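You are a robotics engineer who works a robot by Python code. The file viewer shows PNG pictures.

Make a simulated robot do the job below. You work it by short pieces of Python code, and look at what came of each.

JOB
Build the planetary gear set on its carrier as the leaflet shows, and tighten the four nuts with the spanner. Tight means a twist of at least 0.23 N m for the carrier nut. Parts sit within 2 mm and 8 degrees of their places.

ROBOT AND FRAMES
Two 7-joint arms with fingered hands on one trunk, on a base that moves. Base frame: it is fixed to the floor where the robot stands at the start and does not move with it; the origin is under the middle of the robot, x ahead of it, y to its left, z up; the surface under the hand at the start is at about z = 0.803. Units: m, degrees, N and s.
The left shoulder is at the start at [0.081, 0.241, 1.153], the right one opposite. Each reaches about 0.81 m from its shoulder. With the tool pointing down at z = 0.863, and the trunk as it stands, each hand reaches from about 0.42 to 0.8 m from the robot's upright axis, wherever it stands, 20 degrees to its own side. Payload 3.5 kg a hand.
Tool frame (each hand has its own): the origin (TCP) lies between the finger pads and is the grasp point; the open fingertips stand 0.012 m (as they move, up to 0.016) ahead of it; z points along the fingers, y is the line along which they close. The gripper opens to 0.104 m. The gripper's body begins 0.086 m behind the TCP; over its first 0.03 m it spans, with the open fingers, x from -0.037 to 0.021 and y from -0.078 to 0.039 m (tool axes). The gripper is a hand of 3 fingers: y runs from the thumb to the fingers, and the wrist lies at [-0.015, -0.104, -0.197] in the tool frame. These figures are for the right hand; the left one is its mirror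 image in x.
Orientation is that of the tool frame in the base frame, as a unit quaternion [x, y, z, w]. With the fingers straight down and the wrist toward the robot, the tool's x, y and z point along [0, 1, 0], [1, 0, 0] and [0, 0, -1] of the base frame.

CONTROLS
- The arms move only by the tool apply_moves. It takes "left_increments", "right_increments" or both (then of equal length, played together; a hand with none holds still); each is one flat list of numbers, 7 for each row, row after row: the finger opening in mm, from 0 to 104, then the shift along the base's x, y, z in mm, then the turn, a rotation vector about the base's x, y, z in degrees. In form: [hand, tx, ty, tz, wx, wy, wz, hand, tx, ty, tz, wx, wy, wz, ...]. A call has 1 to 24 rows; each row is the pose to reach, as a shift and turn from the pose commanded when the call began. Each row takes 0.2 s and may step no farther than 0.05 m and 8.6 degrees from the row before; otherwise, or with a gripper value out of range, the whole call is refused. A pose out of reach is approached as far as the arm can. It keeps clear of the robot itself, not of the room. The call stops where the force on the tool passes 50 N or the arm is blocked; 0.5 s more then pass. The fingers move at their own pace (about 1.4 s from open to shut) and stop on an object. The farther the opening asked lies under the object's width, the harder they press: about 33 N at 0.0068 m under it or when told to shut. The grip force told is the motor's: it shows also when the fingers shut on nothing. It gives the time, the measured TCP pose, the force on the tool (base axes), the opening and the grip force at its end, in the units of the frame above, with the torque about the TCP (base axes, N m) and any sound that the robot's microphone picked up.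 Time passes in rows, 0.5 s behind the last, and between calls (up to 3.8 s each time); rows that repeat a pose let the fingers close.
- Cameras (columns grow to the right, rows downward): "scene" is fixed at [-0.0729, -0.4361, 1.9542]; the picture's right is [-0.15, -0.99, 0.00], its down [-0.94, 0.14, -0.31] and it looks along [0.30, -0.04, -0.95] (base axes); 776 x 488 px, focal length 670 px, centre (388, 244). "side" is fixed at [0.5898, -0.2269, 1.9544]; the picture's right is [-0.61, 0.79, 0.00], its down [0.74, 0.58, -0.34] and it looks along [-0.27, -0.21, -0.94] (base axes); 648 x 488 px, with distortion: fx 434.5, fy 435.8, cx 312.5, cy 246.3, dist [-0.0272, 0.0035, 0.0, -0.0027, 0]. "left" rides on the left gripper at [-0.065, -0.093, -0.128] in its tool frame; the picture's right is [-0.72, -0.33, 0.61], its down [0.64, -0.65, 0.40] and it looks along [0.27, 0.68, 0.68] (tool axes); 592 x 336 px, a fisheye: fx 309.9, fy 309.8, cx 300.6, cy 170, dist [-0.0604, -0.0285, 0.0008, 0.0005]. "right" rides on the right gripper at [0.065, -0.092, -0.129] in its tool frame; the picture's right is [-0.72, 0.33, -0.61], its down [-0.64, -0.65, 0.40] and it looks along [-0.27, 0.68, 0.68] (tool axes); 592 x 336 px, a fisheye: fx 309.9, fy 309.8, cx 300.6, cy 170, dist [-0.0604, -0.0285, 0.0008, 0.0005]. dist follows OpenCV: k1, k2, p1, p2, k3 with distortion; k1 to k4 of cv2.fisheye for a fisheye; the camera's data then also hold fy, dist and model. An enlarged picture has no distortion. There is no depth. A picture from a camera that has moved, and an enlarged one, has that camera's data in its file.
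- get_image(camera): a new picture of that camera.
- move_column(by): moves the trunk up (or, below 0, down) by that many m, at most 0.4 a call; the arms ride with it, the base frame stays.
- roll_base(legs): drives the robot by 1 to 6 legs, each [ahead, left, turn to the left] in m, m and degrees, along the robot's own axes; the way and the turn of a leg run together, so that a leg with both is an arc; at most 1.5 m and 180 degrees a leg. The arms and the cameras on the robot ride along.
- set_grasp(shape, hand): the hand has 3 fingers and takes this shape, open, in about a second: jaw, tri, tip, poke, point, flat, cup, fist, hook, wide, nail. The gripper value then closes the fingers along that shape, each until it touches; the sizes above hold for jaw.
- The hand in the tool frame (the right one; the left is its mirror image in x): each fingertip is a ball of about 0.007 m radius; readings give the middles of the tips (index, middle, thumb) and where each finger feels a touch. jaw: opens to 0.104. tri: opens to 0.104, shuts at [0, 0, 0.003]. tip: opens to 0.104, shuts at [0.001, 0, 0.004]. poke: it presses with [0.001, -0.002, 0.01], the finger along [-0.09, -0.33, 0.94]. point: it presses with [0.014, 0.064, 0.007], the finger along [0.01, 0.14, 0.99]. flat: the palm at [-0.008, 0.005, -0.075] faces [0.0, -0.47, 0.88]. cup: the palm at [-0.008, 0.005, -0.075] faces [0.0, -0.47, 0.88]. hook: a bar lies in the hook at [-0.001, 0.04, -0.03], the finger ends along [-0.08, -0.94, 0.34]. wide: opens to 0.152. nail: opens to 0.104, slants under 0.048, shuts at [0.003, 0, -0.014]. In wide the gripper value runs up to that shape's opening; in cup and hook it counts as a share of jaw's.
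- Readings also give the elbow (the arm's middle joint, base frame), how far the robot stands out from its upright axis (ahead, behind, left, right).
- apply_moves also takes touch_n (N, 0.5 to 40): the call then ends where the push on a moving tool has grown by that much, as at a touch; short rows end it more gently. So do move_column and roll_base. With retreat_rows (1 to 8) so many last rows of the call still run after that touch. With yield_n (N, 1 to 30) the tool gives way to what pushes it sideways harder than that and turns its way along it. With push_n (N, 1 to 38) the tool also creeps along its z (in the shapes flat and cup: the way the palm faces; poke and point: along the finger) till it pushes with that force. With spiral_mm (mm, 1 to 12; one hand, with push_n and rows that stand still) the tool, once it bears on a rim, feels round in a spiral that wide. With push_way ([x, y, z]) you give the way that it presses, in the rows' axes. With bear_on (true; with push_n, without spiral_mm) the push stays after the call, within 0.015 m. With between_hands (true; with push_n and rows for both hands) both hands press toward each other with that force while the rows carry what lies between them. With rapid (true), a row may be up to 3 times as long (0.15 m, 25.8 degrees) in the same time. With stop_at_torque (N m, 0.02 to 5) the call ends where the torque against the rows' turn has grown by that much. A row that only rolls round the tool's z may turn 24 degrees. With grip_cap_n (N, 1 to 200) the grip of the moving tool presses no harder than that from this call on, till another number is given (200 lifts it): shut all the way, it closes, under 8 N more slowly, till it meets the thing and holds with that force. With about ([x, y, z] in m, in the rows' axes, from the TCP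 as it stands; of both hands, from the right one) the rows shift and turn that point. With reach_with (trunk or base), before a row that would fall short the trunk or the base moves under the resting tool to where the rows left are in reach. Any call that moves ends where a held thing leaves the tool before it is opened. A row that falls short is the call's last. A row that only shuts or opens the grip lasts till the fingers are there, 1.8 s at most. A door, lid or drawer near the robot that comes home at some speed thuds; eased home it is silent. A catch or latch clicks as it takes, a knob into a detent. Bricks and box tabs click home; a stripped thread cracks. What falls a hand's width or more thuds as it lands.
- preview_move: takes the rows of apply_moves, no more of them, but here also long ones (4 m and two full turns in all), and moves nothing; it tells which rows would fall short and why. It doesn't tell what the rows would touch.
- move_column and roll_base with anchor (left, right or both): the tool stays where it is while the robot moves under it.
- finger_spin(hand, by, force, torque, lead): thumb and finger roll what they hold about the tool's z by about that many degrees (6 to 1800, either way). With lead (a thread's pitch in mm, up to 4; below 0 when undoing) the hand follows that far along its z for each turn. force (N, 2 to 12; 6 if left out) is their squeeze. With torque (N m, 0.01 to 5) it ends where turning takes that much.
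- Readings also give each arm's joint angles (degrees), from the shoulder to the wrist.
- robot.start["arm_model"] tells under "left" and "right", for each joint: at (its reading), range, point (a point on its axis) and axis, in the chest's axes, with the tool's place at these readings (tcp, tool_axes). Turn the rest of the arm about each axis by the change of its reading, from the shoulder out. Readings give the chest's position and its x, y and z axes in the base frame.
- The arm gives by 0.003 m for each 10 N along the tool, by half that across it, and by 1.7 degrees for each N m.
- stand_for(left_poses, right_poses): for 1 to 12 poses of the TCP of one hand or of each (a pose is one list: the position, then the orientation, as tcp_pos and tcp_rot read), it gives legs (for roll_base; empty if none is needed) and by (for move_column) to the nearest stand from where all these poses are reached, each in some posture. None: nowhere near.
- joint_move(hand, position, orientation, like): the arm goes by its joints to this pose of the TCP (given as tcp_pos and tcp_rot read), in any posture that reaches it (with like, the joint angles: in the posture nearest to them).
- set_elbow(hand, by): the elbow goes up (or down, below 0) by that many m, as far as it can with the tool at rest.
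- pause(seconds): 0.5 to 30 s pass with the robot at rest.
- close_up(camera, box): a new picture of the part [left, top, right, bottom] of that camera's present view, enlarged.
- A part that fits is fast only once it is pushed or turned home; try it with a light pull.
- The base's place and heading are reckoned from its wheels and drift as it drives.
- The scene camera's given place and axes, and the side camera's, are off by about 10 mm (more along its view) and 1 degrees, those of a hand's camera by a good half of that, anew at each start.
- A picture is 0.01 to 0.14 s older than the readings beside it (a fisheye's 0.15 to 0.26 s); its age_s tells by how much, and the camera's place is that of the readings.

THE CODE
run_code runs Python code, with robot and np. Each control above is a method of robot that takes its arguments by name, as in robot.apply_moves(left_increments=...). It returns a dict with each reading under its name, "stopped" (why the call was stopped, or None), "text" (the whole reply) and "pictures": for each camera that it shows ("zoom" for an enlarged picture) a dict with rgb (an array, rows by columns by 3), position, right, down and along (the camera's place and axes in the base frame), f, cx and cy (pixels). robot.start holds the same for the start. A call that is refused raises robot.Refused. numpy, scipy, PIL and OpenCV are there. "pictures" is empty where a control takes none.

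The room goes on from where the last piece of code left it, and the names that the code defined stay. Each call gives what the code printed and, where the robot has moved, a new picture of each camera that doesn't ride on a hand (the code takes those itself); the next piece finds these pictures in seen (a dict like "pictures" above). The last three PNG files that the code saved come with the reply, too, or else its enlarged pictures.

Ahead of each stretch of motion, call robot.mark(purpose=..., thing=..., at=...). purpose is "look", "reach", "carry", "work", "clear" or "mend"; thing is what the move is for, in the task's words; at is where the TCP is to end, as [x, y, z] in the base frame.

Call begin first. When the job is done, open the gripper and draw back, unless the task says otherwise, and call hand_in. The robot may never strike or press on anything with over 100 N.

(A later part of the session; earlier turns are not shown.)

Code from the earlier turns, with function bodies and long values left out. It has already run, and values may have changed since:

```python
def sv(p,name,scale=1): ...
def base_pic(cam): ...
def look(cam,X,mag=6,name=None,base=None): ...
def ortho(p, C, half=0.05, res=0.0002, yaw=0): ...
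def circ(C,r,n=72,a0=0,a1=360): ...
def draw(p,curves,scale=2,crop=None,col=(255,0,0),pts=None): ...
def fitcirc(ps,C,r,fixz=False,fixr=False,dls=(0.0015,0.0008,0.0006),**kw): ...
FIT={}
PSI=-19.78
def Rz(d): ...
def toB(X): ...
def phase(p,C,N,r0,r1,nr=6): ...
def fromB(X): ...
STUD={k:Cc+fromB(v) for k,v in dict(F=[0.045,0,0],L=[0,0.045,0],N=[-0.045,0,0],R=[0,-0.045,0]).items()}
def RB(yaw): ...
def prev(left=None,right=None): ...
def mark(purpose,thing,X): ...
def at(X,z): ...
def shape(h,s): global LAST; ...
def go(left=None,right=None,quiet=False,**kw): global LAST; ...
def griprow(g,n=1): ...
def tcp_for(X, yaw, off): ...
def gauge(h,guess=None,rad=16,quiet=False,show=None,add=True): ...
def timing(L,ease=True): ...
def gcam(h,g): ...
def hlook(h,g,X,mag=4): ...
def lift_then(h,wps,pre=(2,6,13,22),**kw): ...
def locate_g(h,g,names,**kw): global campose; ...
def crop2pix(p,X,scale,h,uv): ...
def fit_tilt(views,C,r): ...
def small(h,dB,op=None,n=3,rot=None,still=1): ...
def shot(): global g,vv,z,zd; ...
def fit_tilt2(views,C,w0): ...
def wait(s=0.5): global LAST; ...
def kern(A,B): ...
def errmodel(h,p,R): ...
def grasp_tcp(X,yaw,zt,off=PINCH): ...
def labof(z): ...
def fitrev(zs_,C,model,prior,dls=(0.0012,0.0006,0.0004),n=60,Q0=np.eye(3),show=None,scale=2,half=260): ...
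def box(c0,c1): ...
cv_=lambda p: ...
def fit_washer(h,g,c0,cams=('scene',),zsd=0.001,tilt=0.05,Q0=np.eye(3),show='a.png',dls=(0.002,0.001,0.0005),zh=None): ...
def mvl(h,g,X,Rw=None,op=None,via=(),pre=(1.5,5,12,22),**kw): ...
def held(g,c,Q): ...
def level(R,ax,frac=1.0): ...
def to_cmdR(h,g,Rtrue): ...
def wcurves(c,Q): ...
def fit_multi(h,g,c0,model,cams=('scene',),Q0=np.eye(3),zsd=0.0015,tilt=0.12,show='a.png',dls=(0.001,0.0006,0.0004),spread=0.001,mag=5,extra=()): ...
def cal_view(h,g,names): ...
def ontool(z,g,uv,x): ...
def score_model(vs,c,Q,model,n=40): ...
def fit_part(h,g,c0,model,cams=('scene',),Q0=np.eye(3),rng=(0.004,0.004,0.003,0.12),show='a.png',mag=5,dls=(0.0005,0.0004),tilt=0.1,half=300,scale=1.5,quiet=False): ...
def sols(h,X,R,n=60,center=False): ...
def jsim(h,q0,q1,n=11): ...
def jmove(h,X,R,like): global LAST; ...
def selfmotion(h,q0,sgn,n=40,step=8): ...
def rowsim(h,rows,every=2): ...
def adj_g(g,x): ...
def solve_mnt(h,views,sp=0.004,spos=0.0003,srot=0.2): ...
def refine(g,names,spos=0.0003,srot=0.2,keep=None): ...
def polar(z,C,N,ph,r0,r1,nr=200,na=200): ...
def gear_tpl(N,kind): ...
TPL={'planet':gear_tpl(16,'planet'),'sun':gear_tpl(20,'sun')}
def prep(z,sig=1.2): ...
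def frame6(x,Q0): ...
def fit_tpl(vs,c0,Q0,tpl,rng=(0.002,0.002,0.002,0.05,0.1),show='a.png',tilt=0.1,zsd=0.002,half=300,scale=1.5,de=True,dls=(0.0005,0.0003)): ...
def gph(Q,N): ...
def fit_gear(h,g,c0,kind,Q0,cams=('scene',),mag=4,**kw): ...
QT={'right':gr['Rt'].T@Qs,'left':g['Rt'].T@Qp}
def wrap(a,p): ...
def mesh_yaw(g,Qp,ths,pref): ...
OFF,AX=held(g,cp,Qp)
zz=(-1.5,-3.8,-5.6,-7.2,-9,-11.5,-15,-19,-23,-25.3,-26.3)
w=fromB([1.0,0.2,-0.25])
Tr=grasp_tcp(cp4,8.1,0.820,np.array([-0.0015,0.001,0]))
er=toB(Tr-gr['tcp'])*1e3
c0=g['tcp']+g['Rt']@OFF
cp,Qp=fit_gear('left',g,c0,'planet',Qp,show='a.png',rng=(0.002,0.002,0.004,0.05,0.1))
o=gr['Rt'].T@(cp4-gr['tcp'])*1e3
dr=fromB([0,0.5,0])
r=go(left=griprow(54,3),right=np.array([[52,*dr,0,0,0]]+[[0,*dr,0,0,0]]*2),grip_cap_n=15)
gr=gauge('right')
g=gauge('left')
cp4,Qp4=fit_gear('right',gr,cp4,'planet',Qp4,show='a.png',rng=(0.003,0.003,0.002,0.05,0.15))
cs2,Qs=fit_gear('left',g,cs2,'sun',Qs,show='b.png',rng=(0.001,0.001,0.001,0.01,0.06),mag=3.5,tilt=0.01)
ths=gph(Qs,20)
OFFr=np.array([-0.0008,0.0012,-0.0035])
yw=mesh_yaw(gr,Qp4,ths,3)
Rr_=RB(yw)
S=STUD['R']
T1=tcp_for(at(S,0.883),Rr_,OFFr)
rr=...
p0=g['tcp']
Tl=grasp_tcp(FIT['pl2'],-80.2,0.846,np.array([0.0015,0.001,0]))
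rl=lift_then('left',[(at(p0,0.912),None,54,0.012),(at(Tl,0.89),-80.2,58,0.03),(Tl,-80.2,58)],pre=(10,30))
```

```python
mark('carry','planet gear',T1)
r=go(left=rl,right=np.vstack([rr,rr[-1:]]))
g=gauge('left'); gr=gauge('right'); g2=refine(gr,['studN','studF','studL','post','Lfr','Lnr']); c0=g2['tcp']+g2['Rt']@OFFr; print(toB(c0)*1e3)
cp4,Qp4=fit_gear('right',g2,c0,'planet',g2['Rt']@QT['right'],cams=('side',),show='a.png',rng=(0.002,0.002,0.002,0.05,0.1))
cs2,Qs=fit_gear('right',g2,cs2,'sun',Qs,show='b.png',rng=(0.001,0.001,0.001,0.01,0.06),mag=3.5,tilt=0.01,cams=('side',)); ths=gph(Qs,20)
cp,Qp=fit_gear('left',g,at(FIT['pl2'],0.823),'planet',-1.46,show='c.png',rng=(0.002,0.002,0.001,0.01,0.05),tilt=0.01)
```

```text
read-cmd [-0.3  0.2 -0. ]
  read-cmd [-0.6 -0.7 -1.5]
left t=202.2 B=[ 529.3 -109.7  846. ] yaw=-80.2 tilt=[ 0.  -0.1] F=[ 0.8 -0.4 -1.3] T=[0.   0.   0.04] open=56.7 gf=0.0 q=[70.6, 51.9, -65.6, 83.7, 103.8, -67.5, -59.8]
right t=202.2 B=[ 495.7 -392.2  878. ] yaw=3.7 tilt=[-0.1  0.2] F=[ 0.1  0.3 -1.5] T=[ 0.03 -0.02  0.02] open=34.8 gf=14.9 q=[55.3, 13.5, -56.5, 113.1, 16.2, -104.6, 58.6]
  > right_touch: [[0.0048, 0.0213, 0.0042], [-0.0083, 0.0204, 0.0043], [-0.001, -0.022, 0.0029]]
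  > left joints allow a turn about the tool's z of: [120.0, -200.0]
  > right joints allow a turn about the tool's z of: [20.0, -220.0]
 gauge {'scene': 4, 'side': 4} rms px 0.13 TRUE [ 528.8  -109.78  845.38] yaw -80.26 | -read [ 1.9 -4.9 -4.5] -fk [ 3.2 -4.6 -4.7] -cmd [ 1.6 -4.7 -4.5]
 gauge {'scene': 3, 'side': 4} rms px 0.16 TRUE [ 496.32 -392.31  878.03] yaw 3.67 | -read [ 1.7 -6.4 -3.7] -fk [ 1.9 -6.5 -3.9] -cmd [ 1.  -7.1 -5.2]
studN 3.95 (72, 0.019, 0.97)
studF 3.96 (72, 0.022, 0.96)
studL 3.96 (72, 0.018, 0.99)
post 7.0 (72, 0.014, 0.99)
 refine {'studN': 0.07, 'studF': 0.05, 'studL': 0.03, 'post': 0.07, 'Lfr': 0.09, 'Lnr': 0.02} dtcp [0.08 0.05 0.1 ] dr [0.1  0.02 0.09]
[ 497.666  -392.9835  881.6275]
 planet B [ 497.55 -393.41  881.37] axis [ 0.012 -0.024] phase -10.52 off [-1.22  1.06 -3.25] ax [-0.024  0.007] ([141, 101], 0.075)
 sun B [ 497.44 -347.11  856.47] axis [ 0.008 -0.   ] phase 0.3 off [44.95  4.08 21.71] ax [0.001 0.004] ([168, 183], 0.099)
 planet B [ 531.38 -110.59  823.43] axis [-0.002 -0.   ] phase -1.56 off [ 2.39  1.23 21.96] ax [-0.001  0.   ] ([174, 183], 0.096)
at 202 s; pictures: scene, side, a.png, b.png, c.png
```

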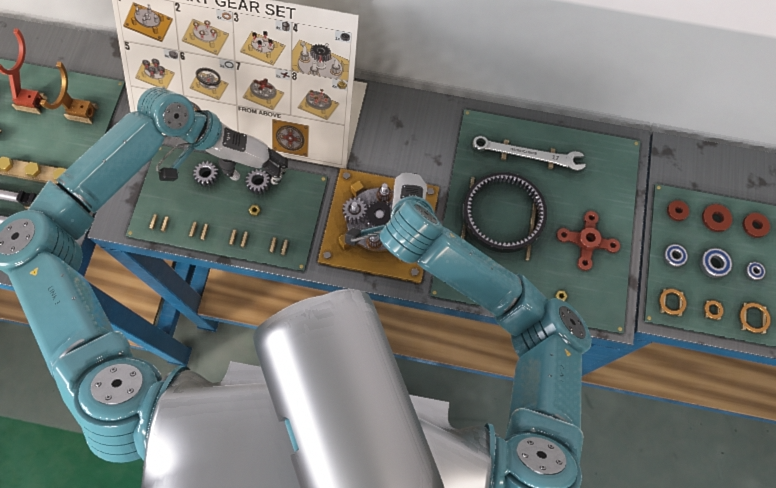

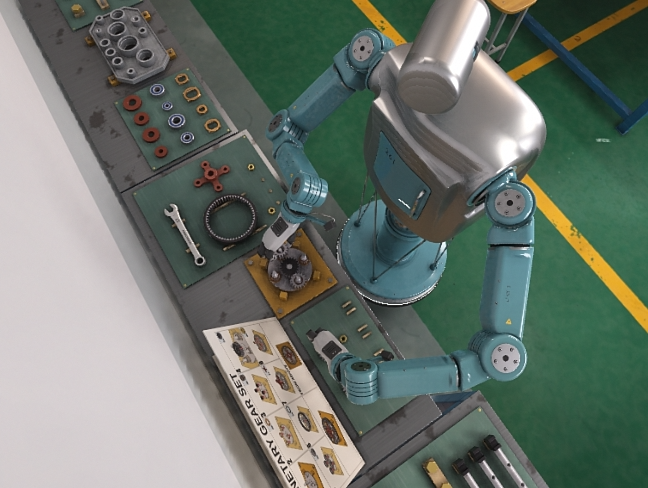

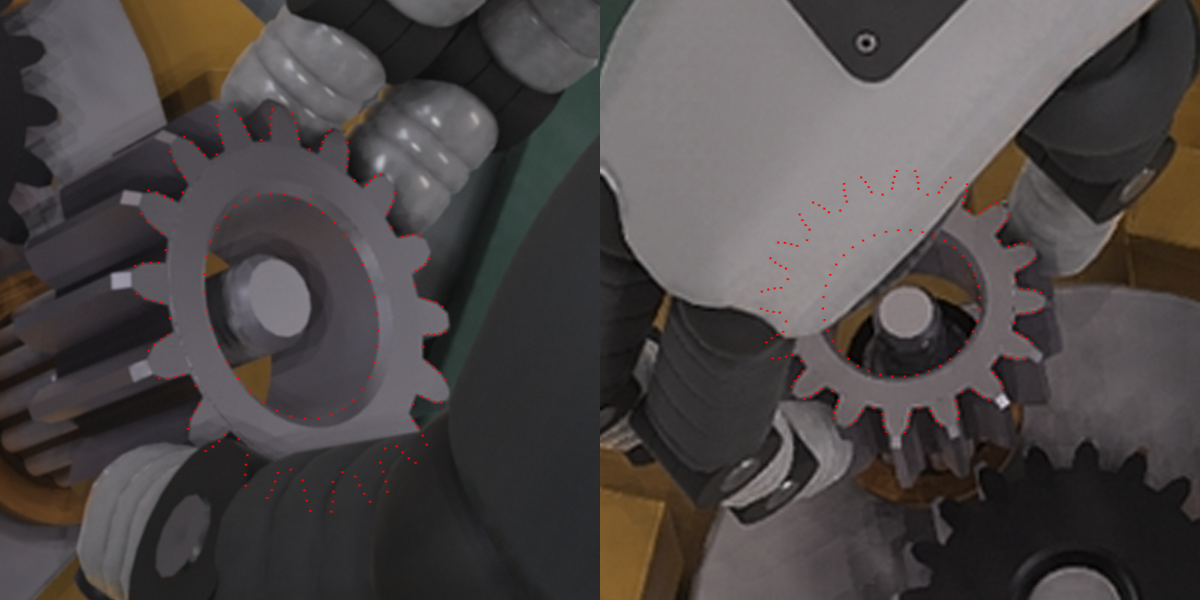

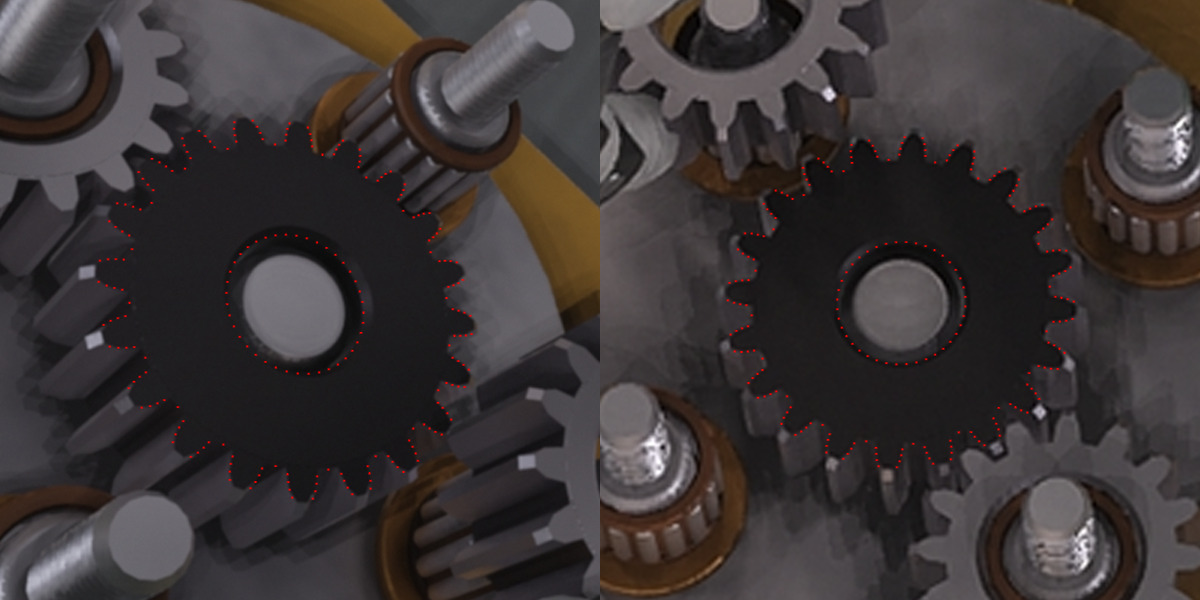

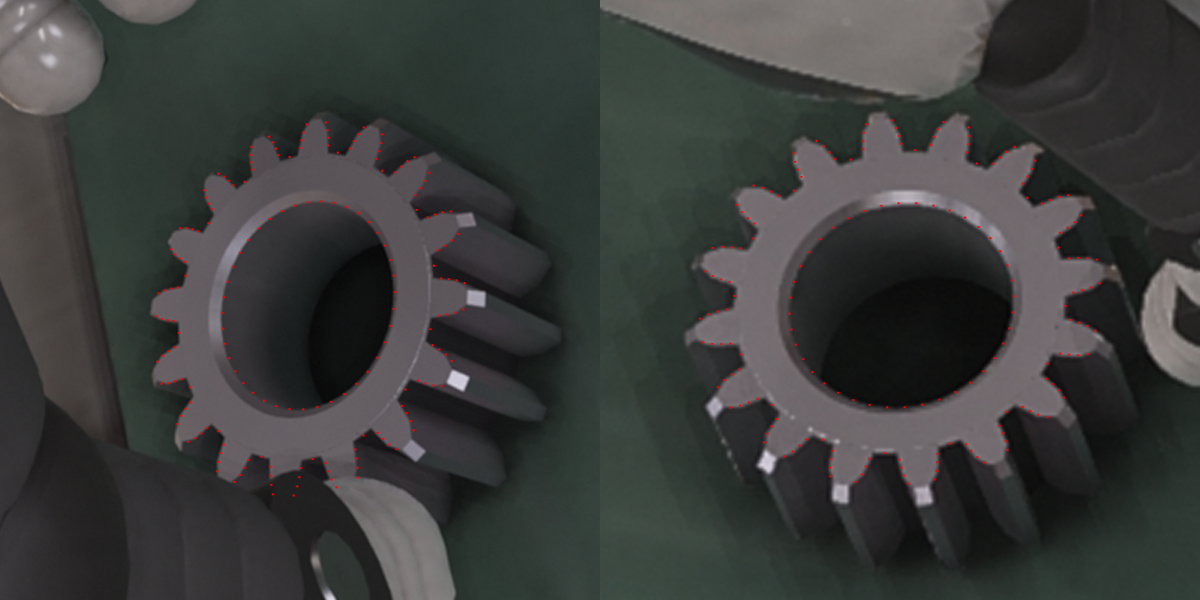

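```python
OFFr,AXr=held(g2,cp4,Qp4)
zz=(-1.5,-3.8,-5.6,-7.2,-9,-11.5,-15,-19,-23,-25.5,-26.8)
w=fromB([-1.2,-0.5,-1.1])
rr=np.array([[0,*fromB([-0.3,0.7,z]),*w] for z in zz])
cp=at(cp,0.823); Tl=grasp_tcp(cp,-80.2,0.820,np.array([0.0015,0.001,0])); el=toB(Tl-g['tcp'])*1e3; print(el)
rl=np.array([[58,*fromB([el[0]*min(1,3*f),el[1]*min(1,3*f),(el[2]-0.5)*f]),0,0,0] for f in np.array(zz)/zz[-1]])
mark('carry','planet gear',gr['tcp']+[0,0,-0.0263])
r=go(left=rl,right=rr,touch_n=5)
gr=gauge('right'); c0=gr['tcp']+gr['Rt']@OFFr; print(toB(c0)*1e3)
cp4,Qp4=fit_gear('right',gr,c0,'planet',Qp4,cams=('side',),show='a.png',rng=(0.002,0.002,0.004,0.05,0.1))
g=gauge('left'); o=g['Rt'].T@(cp-g['tcp'])*1e3; print(o,r['left_fingertips'])
```

```text
[  0.9387  -0.085  -25.38  ]
  read-cmd [ 0.7  0.2 -0.8]
  read-cmd [ 2.6 -0.1  0.3]
left t=205.0 B=[ 531.3 -109.8  819.1] yaw=-80.2 tilt=[ 0.  -0.1] F=[ 0.5 -0.4 -0.1] T=[ 0.01 -0.01 -0.02] open=56.7 gf=0.1 q=[68.2, 50.3, -65.8, 80.9, 103.1, -65.8, -62.5]
right t=205.0 B=[ 498.8 -391.   853. ] yaw=2.4 tilt=[-1.1 -0.5] F=[-0.7 -0.2 -0.6] T=[-0.03  0.02  0.  ] open=35.5 gf=15.4 q=[53.3, 13.4, -59.1, 111.0, 12.3, -102.2, 60.0]
  > right_touch: [[0.0045, 0.0208, 0.0037], [-0.0089, 0.0208, 0.0044], [0.0, -0.0223, 0.0032]]
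  > left joints allow a turn about the tool's z of: [120.0, -210.0]
  > right joints allow a turn about the tool's z of: [20.0, -220.0]
 gauge {'scene': 3, 'side': 4} rms px 0.09 TRUE [ 496.9  -390.84  853.12] yaw 2.46 | -read [-0.7 -6.2 -3.6] -fk [ 1.6 -6.2 -4. ] -cmd [ 1.9 -6.4 -3.3]
[ 497.9821 -391.95    856.3979]
 planet B [ 498.03 -391.95  856.47] axis [-0.004 -0.021] phase 9.77 off [-1.23  1.11 -3.32] ax [-0.04   0.002] ([125, 97], 0.081)
 gauge {'scene': 4, 'side': 4} rms px 0.13 TRUE [ 530.81 -109.85  820.09] yaw -80.27 | -read [ 2.  -4.8 -3.1] -fk [ 3.4 -4.2 -4.5] -cmd [ 2.7 -4.7 -3.9]
[ 0.442   0.831  -2.9082] [[-0.0065, 0.0359, 0.0043], [0.0112, 0.0365, 0.004], [0.0001, -0.0357, 0.0033]]
at 205 s; pictures: scene, side, a.png
```

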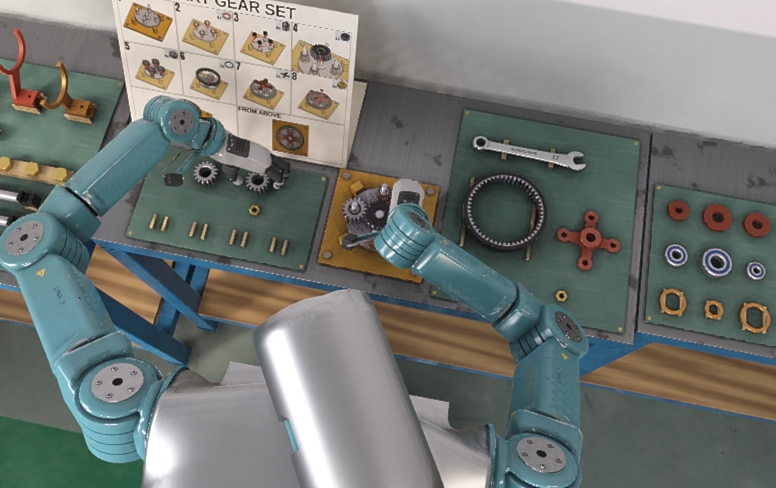

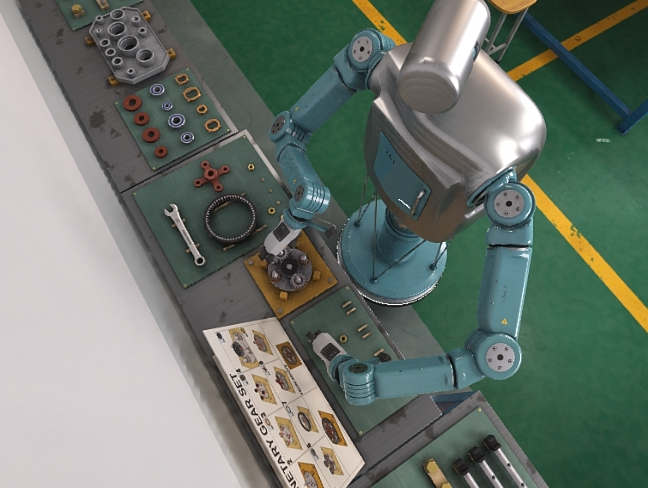

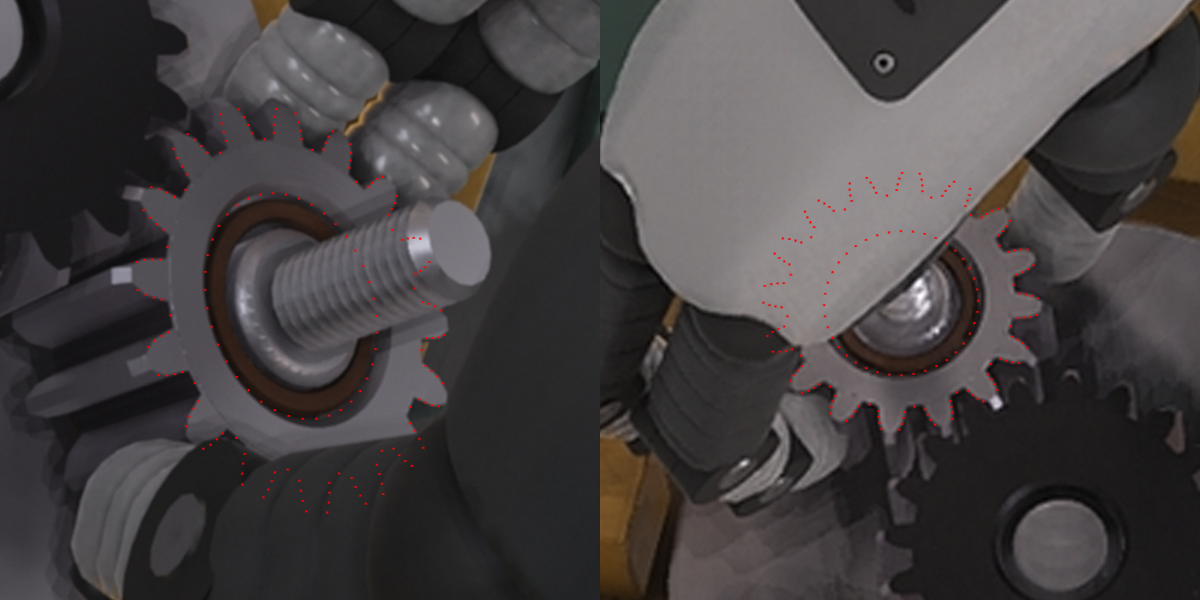

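```python
CR=fromB([0.55988,-0.56719,0.8315])
zs=look('scene',CR,4); zd=look('side',CR,4.5)
cr,rr_,q=fitcirc([zs,zd],CR,0.0686,dls=(0.001,0.0006)); print(toB(cr)*1e3,rr_,q)
print(phase(zs,cr,52,0.064,0.0675),phase(zd,cr,52,0.064,0.0675)); ph=phase(zs,cr,52,0.064,0.0675)[0]
t=[np.clip(polar(z,cr,52,ph,0.060,0.080,800,340)*1.8,0,255).astype(np.uint8) for z in(zs,zd)]
sv(np.hstack(t),'a.png')
sv(np.clip(ortho(zs,cr,0.085,0.00017,PSI)*1.6,0,255).astype(np.uint8),'b.png')
```

```text
[ 559.9887 -567.1157  831.6625] 0.06860893303657635 (144, 0.055, 0.97)
[np.float64(-0.27), np.float64(26.9), np.float64(-0.26), np.float64(1.0)] [np.float64(-0.26), np.float64(27.1), np.float64(-0.25), np.float64(0.9)]
at 205 s; pictures: a.png, b.png
```

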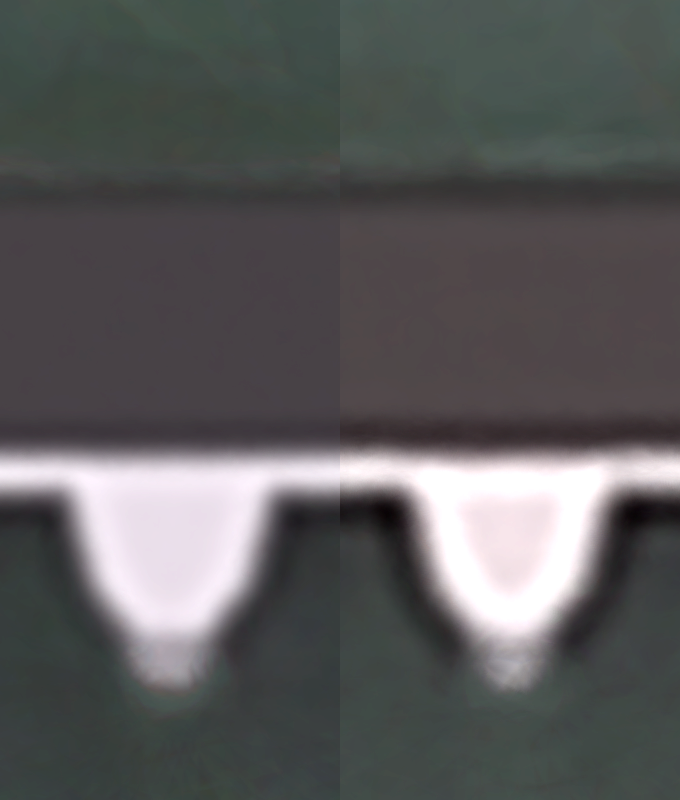

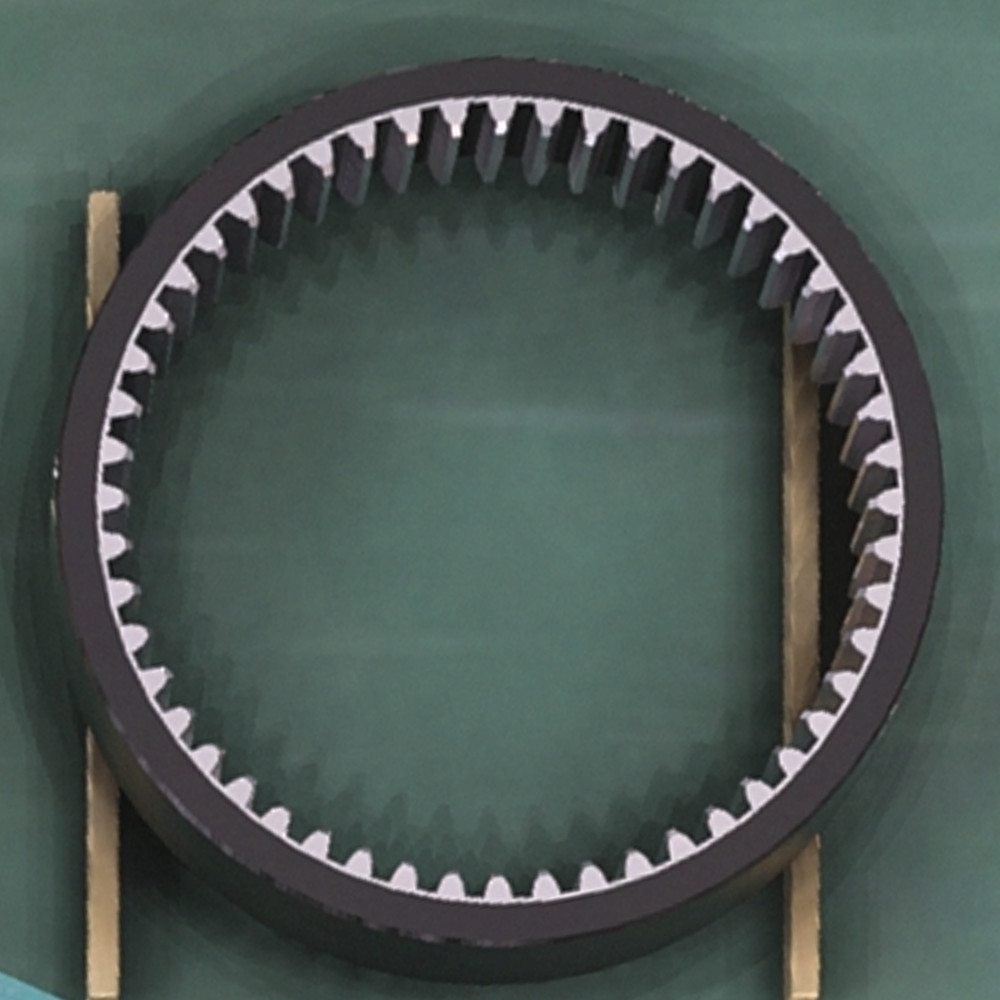

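```python
RINGFL=[(0.067,0.00226,0.2),(0.066,0.0020,0.35),(0.065,0.00152,0.6)]
P_,T_=gear_tpl(52,'ring'); m=np.abs(np.linalg.norm(P_,axis=1)-0.0684)<1e-6; P_[m]*=0.0677/0.0684
a=np.linspace(0,2*np.pi,104,endpoint=False); P_=np.vstack([P_,0.06862*np.c_[np.cos(a),np.sin(a),0*a]]); T_=np.vstack([T_,np.c_[-np.sin(a),np.cos(a),0*a]]); TPL['ring']=(P_,T_)
cr,Qr=fit_tpl([zs,zd],cr,Rz(PSI-0.27),TPL['ring'],de=False,show=None)[:2]; print(toB(cr)*1e3,toB(Qr[:,2]),gph(Qr,52))
t=[]
for cam,ang in(('scene',90),('scene',-90),('side',0),('side',180)):
    z=zs if cam=='scene' else zd
    d=np.array(z['position'])-cr; a=np.arctan2(d[1],d[0])+np.radians(90 if ang in(90,0) else -90); X=cr+0.076*np.array([np.cos(a),np.sin(a),0])-[0,0,0.01]
    zz_=look(cam,X); cv_=[circ(cr-[0,0,dz],r_,400) for dz,r_ in((0,0.075),(0.001,0.076),(0.019,0.076))]
    t.append(draw(zz_,cv_,6 if cam=='scene' else 8,(X,300)))
sv(np.vstack([np.hstack(t[:2]),np.hstack(t[2:])]),'a.png')
```

```text
[ 560.0417 -567.1943  831.6271] [ 0.0011 -0.0006  1.    ] -0.25867611280286607
at 205 s; pictures: a.png
```

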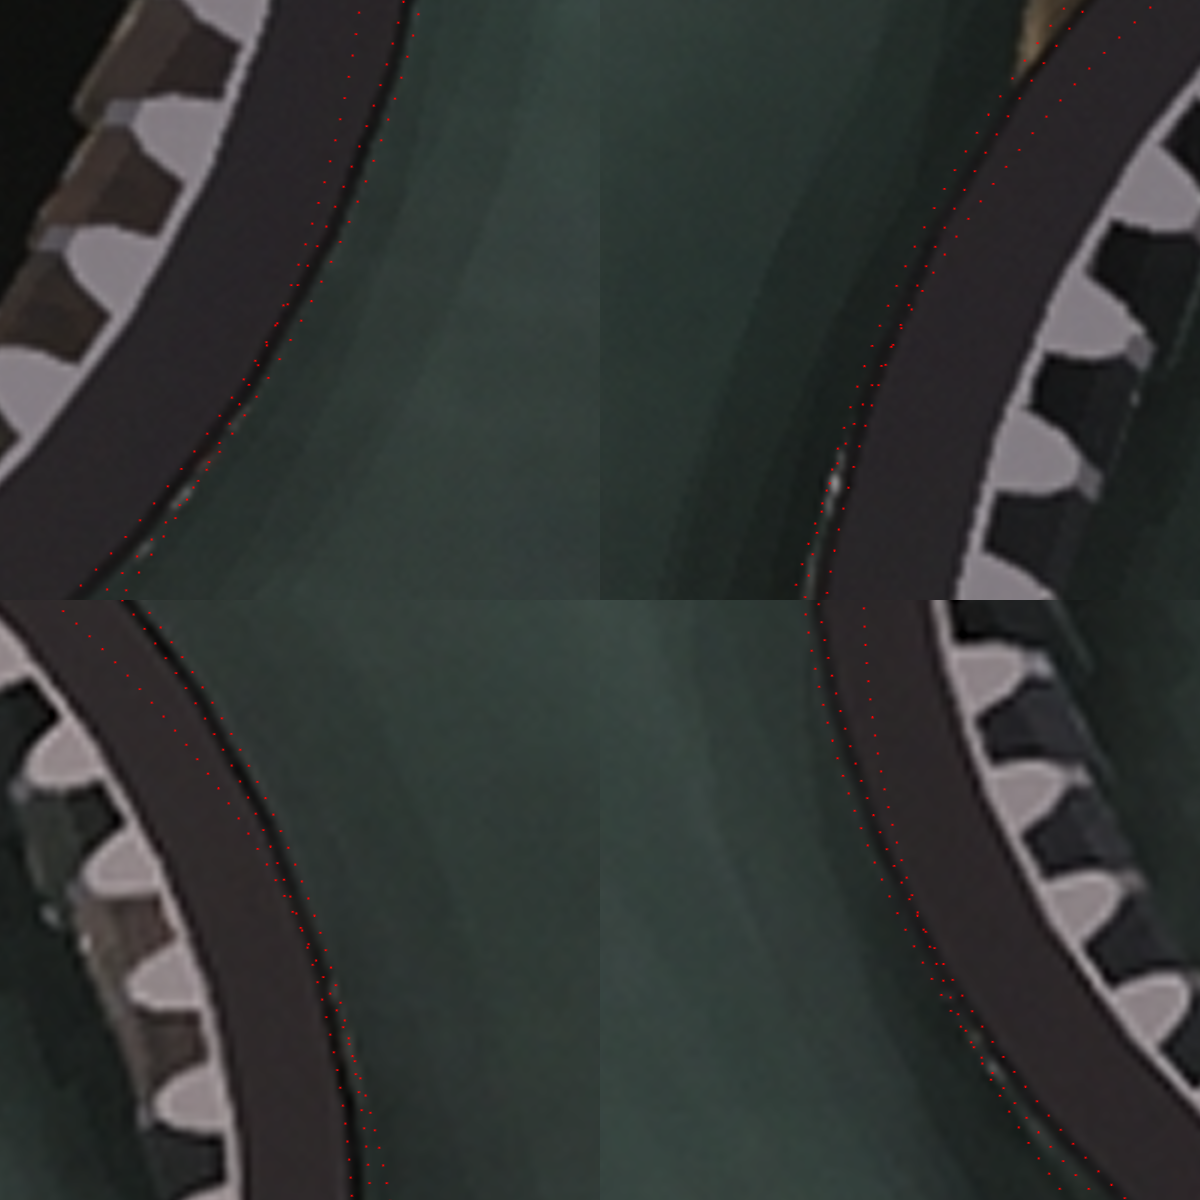

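```python
mark('clear','planet gear',at(gr['tcp'],0.905))
dl=g['Rt']@(o-np.array([1.3,0.9,-3.0]))*0.6
r=go(right=griprow(54,3),left=np.array([[52,*dl,0,0,0]]+[[0,*dl,0,0,0]]*2),grip_cap_n=15)
gr=gauge('right'); g=gauge('left'); print(r['left_fingertips'])
cp,Qp=fit_gear('left',g,cp,'planet',Qp,show='a.png',rng=(0.003,0.003,0.002,0.05,0.15))
cs2,Qs=fit_gear('right',gr,cs2,'sun',Qs,show='b.png',rng=(0.001,0.001,0.001,0.01,0.06),mag=3.5,tilt=0.01,cams=('side',)); ths=gph(Qs,20)
OFF,AX=held(g,cp,Qp); QT['left']=g['Rt'].T@Qp
yw=mesh_yaw(g,Qp,ths,-90); print(yw)
Rl=level(RB(yw),AX); S=STUD['F']; T1=tcp_for(at(S,0.883),Rl,OFF)
rl=lift_then('left',[(at(g['tcp'],0.91),None,0,0.04),(at(T1,0.915),Rl,0,0.012),(T1,Rl,0)],pre=(1.5,5,11,20),vmax=0.034)
p0=gr['tcp']; Tr=at(cr,0.862)
rr=lift_then('right',[(at(p0,0.912),None,54,0.012),(at(Tr,0.90),55,104,0.03),(Tr,55,104)],pre=(10,30))
print(len(rl),len(rr)); prev(left=rl,right=rr); rowsim('right',rr,3)
for i in range(0,len(rl),2): print(i,np.round(toB(g['tcp']+rl[i,1:4]/1000)*1e3),np.round(toB(gr['tcp']+rr[min(i,len(rr)-1),1:4]/1000)*1e3),round(rr[min(i,len(rr)-1),0]))
```

```text
read-cmd [ 1.2  0.3 -0.9]
  read-cmd [ 2.8 -0.2  0.5]
left t=207.3 B=[ 531.3 -109.6  819.1] yaw=-80.2 tilt=[ 0.  -0.1] F=[-0.3  0.6  0. ] T=[-0.05  0.01  0.02] open=38.5 gf=10.5 q=[68.2, 50.3, -65.8, 80.8, 103.2, -65.8, -62.5]
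right t=207.3 B=[ 498.8 -391.   853.2] yaw=2.4 tilt=[-1.1 -0.5] F=[-0.4  0.3 -0.4] T=[ 0.02 -0.02 -0.01] open=53.7 gf=0.1 q=[53.3, 13.4, -59.1, 111.0, 12.3, -102.3, 60.0]
  > left_touch: [[-0.0042, 0.0216, 0.0038], [0.0079, 0.0204, 0.0032], [-0.0002, -0.022, 0.0029]]
  > left joints allow a turn about the tool's z of: [120.0, -210.0]
  > right joints allow a turn about the tool's z of: [20.0, -220.0]
 gauge {'scene': 3, 'side': 4} rms px 0.11 TRUE [ 496.94 -390.9   853.11] yaw 2.44 | -read [-0.8 -6.2 -3.8] -fk [ 1.8 -6.1 -3.9] -cmd [ 2.  -6.4 -3.3]
 gauge {'scene': 4, 'side': 4} rms px 0.14 TRUE [ 530.71 -109.72  820.12] yaw -80.24 | -read [ 1.9 -4.8 -3. ] -fk [ 3.3 -4.4 -4.4] -cmd [ 3.1 -4.5 -3.9]
[[-0.0058, 0.0267, 0.0045], [0.0111, 0.0257, 0.0035], [0.0002, -0.0271, 0.0037]]
 planet B [ 530.89 -110.5   822.92] axis [-0.001 -0.002] phase -0.39 off [ 0.05  0.8  -2.8 ] ax [-0.001  0.002] ([156, 148], 0.057)
 sun B [ 497.59 -347.08  856.4 ] axis [0.006 0.001] phase 1.08 off [43.68  2.54 -4.15] ax [-0.02   0.014] ([173, 162], 0.125)
-92.44278834645006
17 13
17 rows: every row is in reach
left fingertips at the last pose, as now bent (base frame): [[0.377, -0.526, 0.88], [0.394, -0.531, 0.881], [0.403, -0.479, 0.88]]
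right fingertips at the last pose, as now bent (base frame): [[0.361, -0.693, 0.862], [0.372, -0.707, 0.863], [0.308, -0.738, 0.863]]
   [  54   13  -59  112   13 -104   60] [ 0.31 -0.64  0.95] 0.0
   [  58   16  -53  116   22 -106   53] [ 0.32 -0.66  0.97] 0.0
   [ 56  33 -43 114  43 -86  25] [ 0.3  -0.75  0.99] 0.0
   [ 57  42 -39  99  69 -75 -13] [ 0.28 -0.79  1.01] 0.0
   [ 54  42 -39  95  71 -72 -21] [ 0.27 -0.79  1.  ] 0.0
0 [ 531. -110.  822.] [ 497. -391.  863.] 54
2 [ 531. -110.  831.] [ 498. -391.  901.] 54
4 [ 531. -110.  854.] [ 514. -435.  909.] 66
6 [ 532. -127.  907.] [ 531. -484.  906.] 80
8 [ 536. -189.  912.] [ 549. -533.  903.] 94
10 [ 539. -251.  913.] [ 561. -568.  877.] 104
12 [ 542. -314.  914.] [ 561. -568.  862.] 104
14 [ 544. -347.  892.] [ 561. -568.  862.] 104
16 [ 544. -347.  880.] [ 561. -568.  862.] 104
at 207 s; pictures: scene, side, a.png, b.png
```

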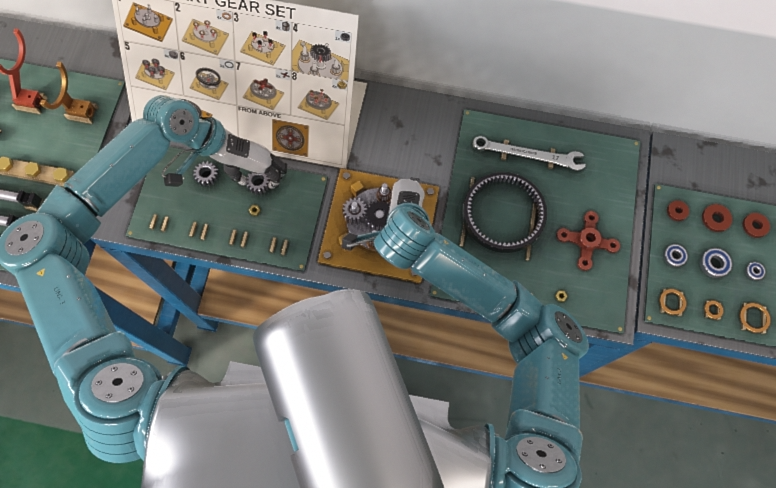

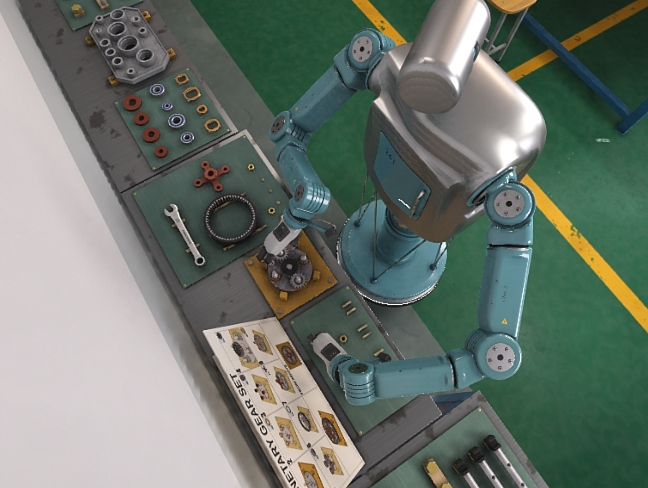

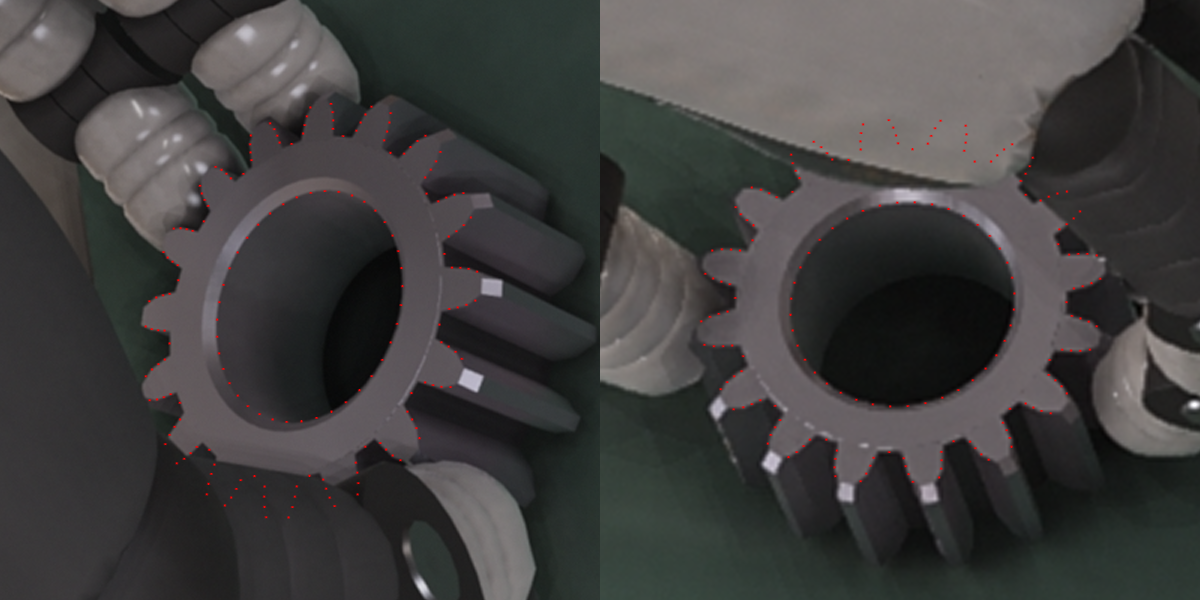

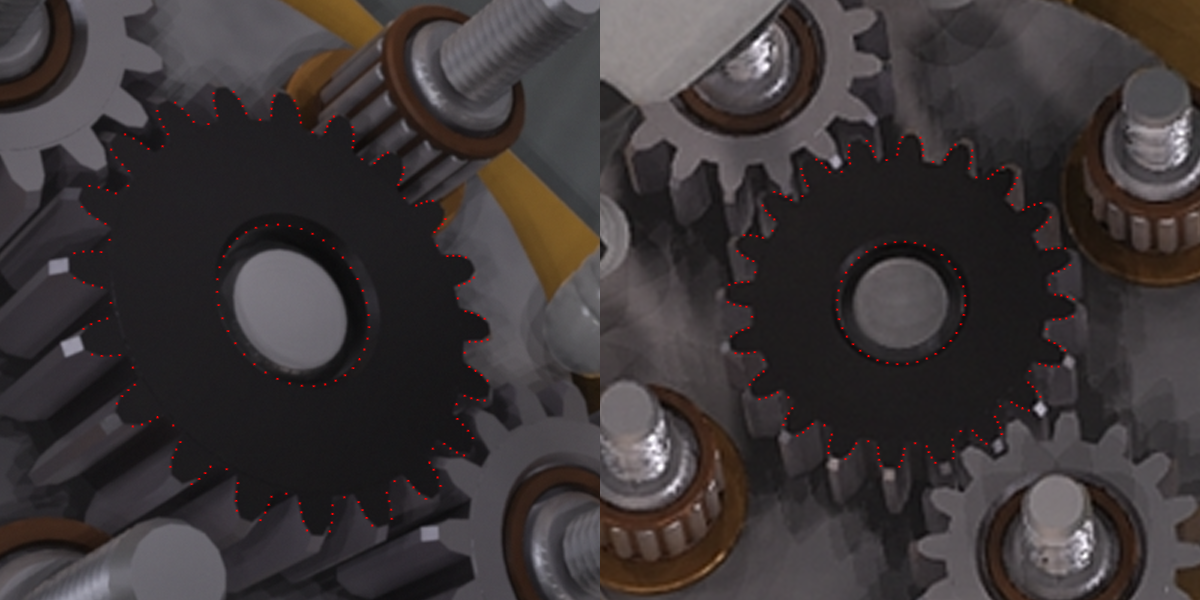

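```python
mark('carry','planet gear',T1)
r=go(left=np.vstack([rl,rl[-1:]]),right=rr)
mark('reach','ring gear',Tr); r=shape('right','wide'); print(r['right_opening'])
g=gauge('left'); c0=g['tcp']+g['Rt']@OFF; print(toB(c0)*1e3)
cp,Qp=fit_gear('left',g,c0,'planet',g['Rt']@QT['left'],show='a.png',rng=(0.003,0.003,0.002,0.05,0.15))
cs2,Qs=fit_gear('left',g,cs2,'sun',Qs,show='b.png',rng=(0.001,0.001,0.001,0.01,0.06),mag=3.5,tilt=0.01); ths=gph(Qs,20)
sv(base_pic('right'),'c.png',2)
```

```text
(resync)
  read-cmd [ -5.6 126.6  34. ]
  (resync)
  read-cmd [-2.6 12.1 36.6]
left t=210.1 B=[ 537.1 -220.4  914.2] yaw=-86.0 tilt=[-0.5  0. ] F=[-0.8 -1.  -0.2] T=[-0.02 -0.02 -0.03] open=14.0 gf=0.0 q=[79.9, 39.4, -66.6, 86.3, 100.5, -72.3, -46.6]
right t=210.1 B=[ 557.5 -555.2  898.6] yaw=51.2 tilt=[-0.2 -0.3] F=[ 0.5 -1.3 -0.5] T=[0. 0. 0.] open=100.3 gf=0.0 q=[58.1, 42.6, -40.3, 99.6, 69.2, -74.4, -11.5]
  > left joints allow a turn about the tool's z of: [120.0, -220.0]
  > right joints allow a turn about the tool's z of: [180.0, -150.0]
  > heard: thud
  > stopped in row 12 (left hand): the held thing left the tool; the commanded pose is now the measured one
  STOPPED stopped in row 12 (left hand): the held thing left the tool; the commanded pose is now the measured one
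right t=211.4 B=[ 557.2 -555.8  898.6] yaw=51.2 tilt=[-0.2 -0.2] F=[-0.2 -0.1  0.3] T=[-0.01 -0.    0.05] open=151.4 gf=0.2 q=[58.1, 42.6, -40.3, 99.6, 69.2, -74.4, -11.5]
[[0.0056, 0.0808, -0.0131], [-0.0107, 0.0818, -0.0127], [-0.0004, -0.0824, -0.0141]]
0.1514
 gauge {'scene': 4, 'side': 4} rms px 0.17 TRUE [ 536.07 -219.55  913.98] yaw -86.06 | -read [ 0.9 -3.8 -3.8] -fk [ 1.4 -4.4 -2.1] -cmd [ 1.  -4.1 -3.5]
[ 536.1775 -220.3233  916.7859]
 planet B [ 534.2  -223.59  915.25] axis [-0.031  0.021] phase -4.77 off [-2.14  3.91 -1.24] ax [-0.032 -0.015] ([27, 38], 0.137)
 sun B [ 497.61 -347.01  856.52] axis [ 0.001 -0.006] phase 1.08 off [-47.02 124.07  58.5 ] ax [-0.001  0.014] ([141, 144], 0.102)
at 212 s; pictures: scene, side, a.png, b.png, c.png
```

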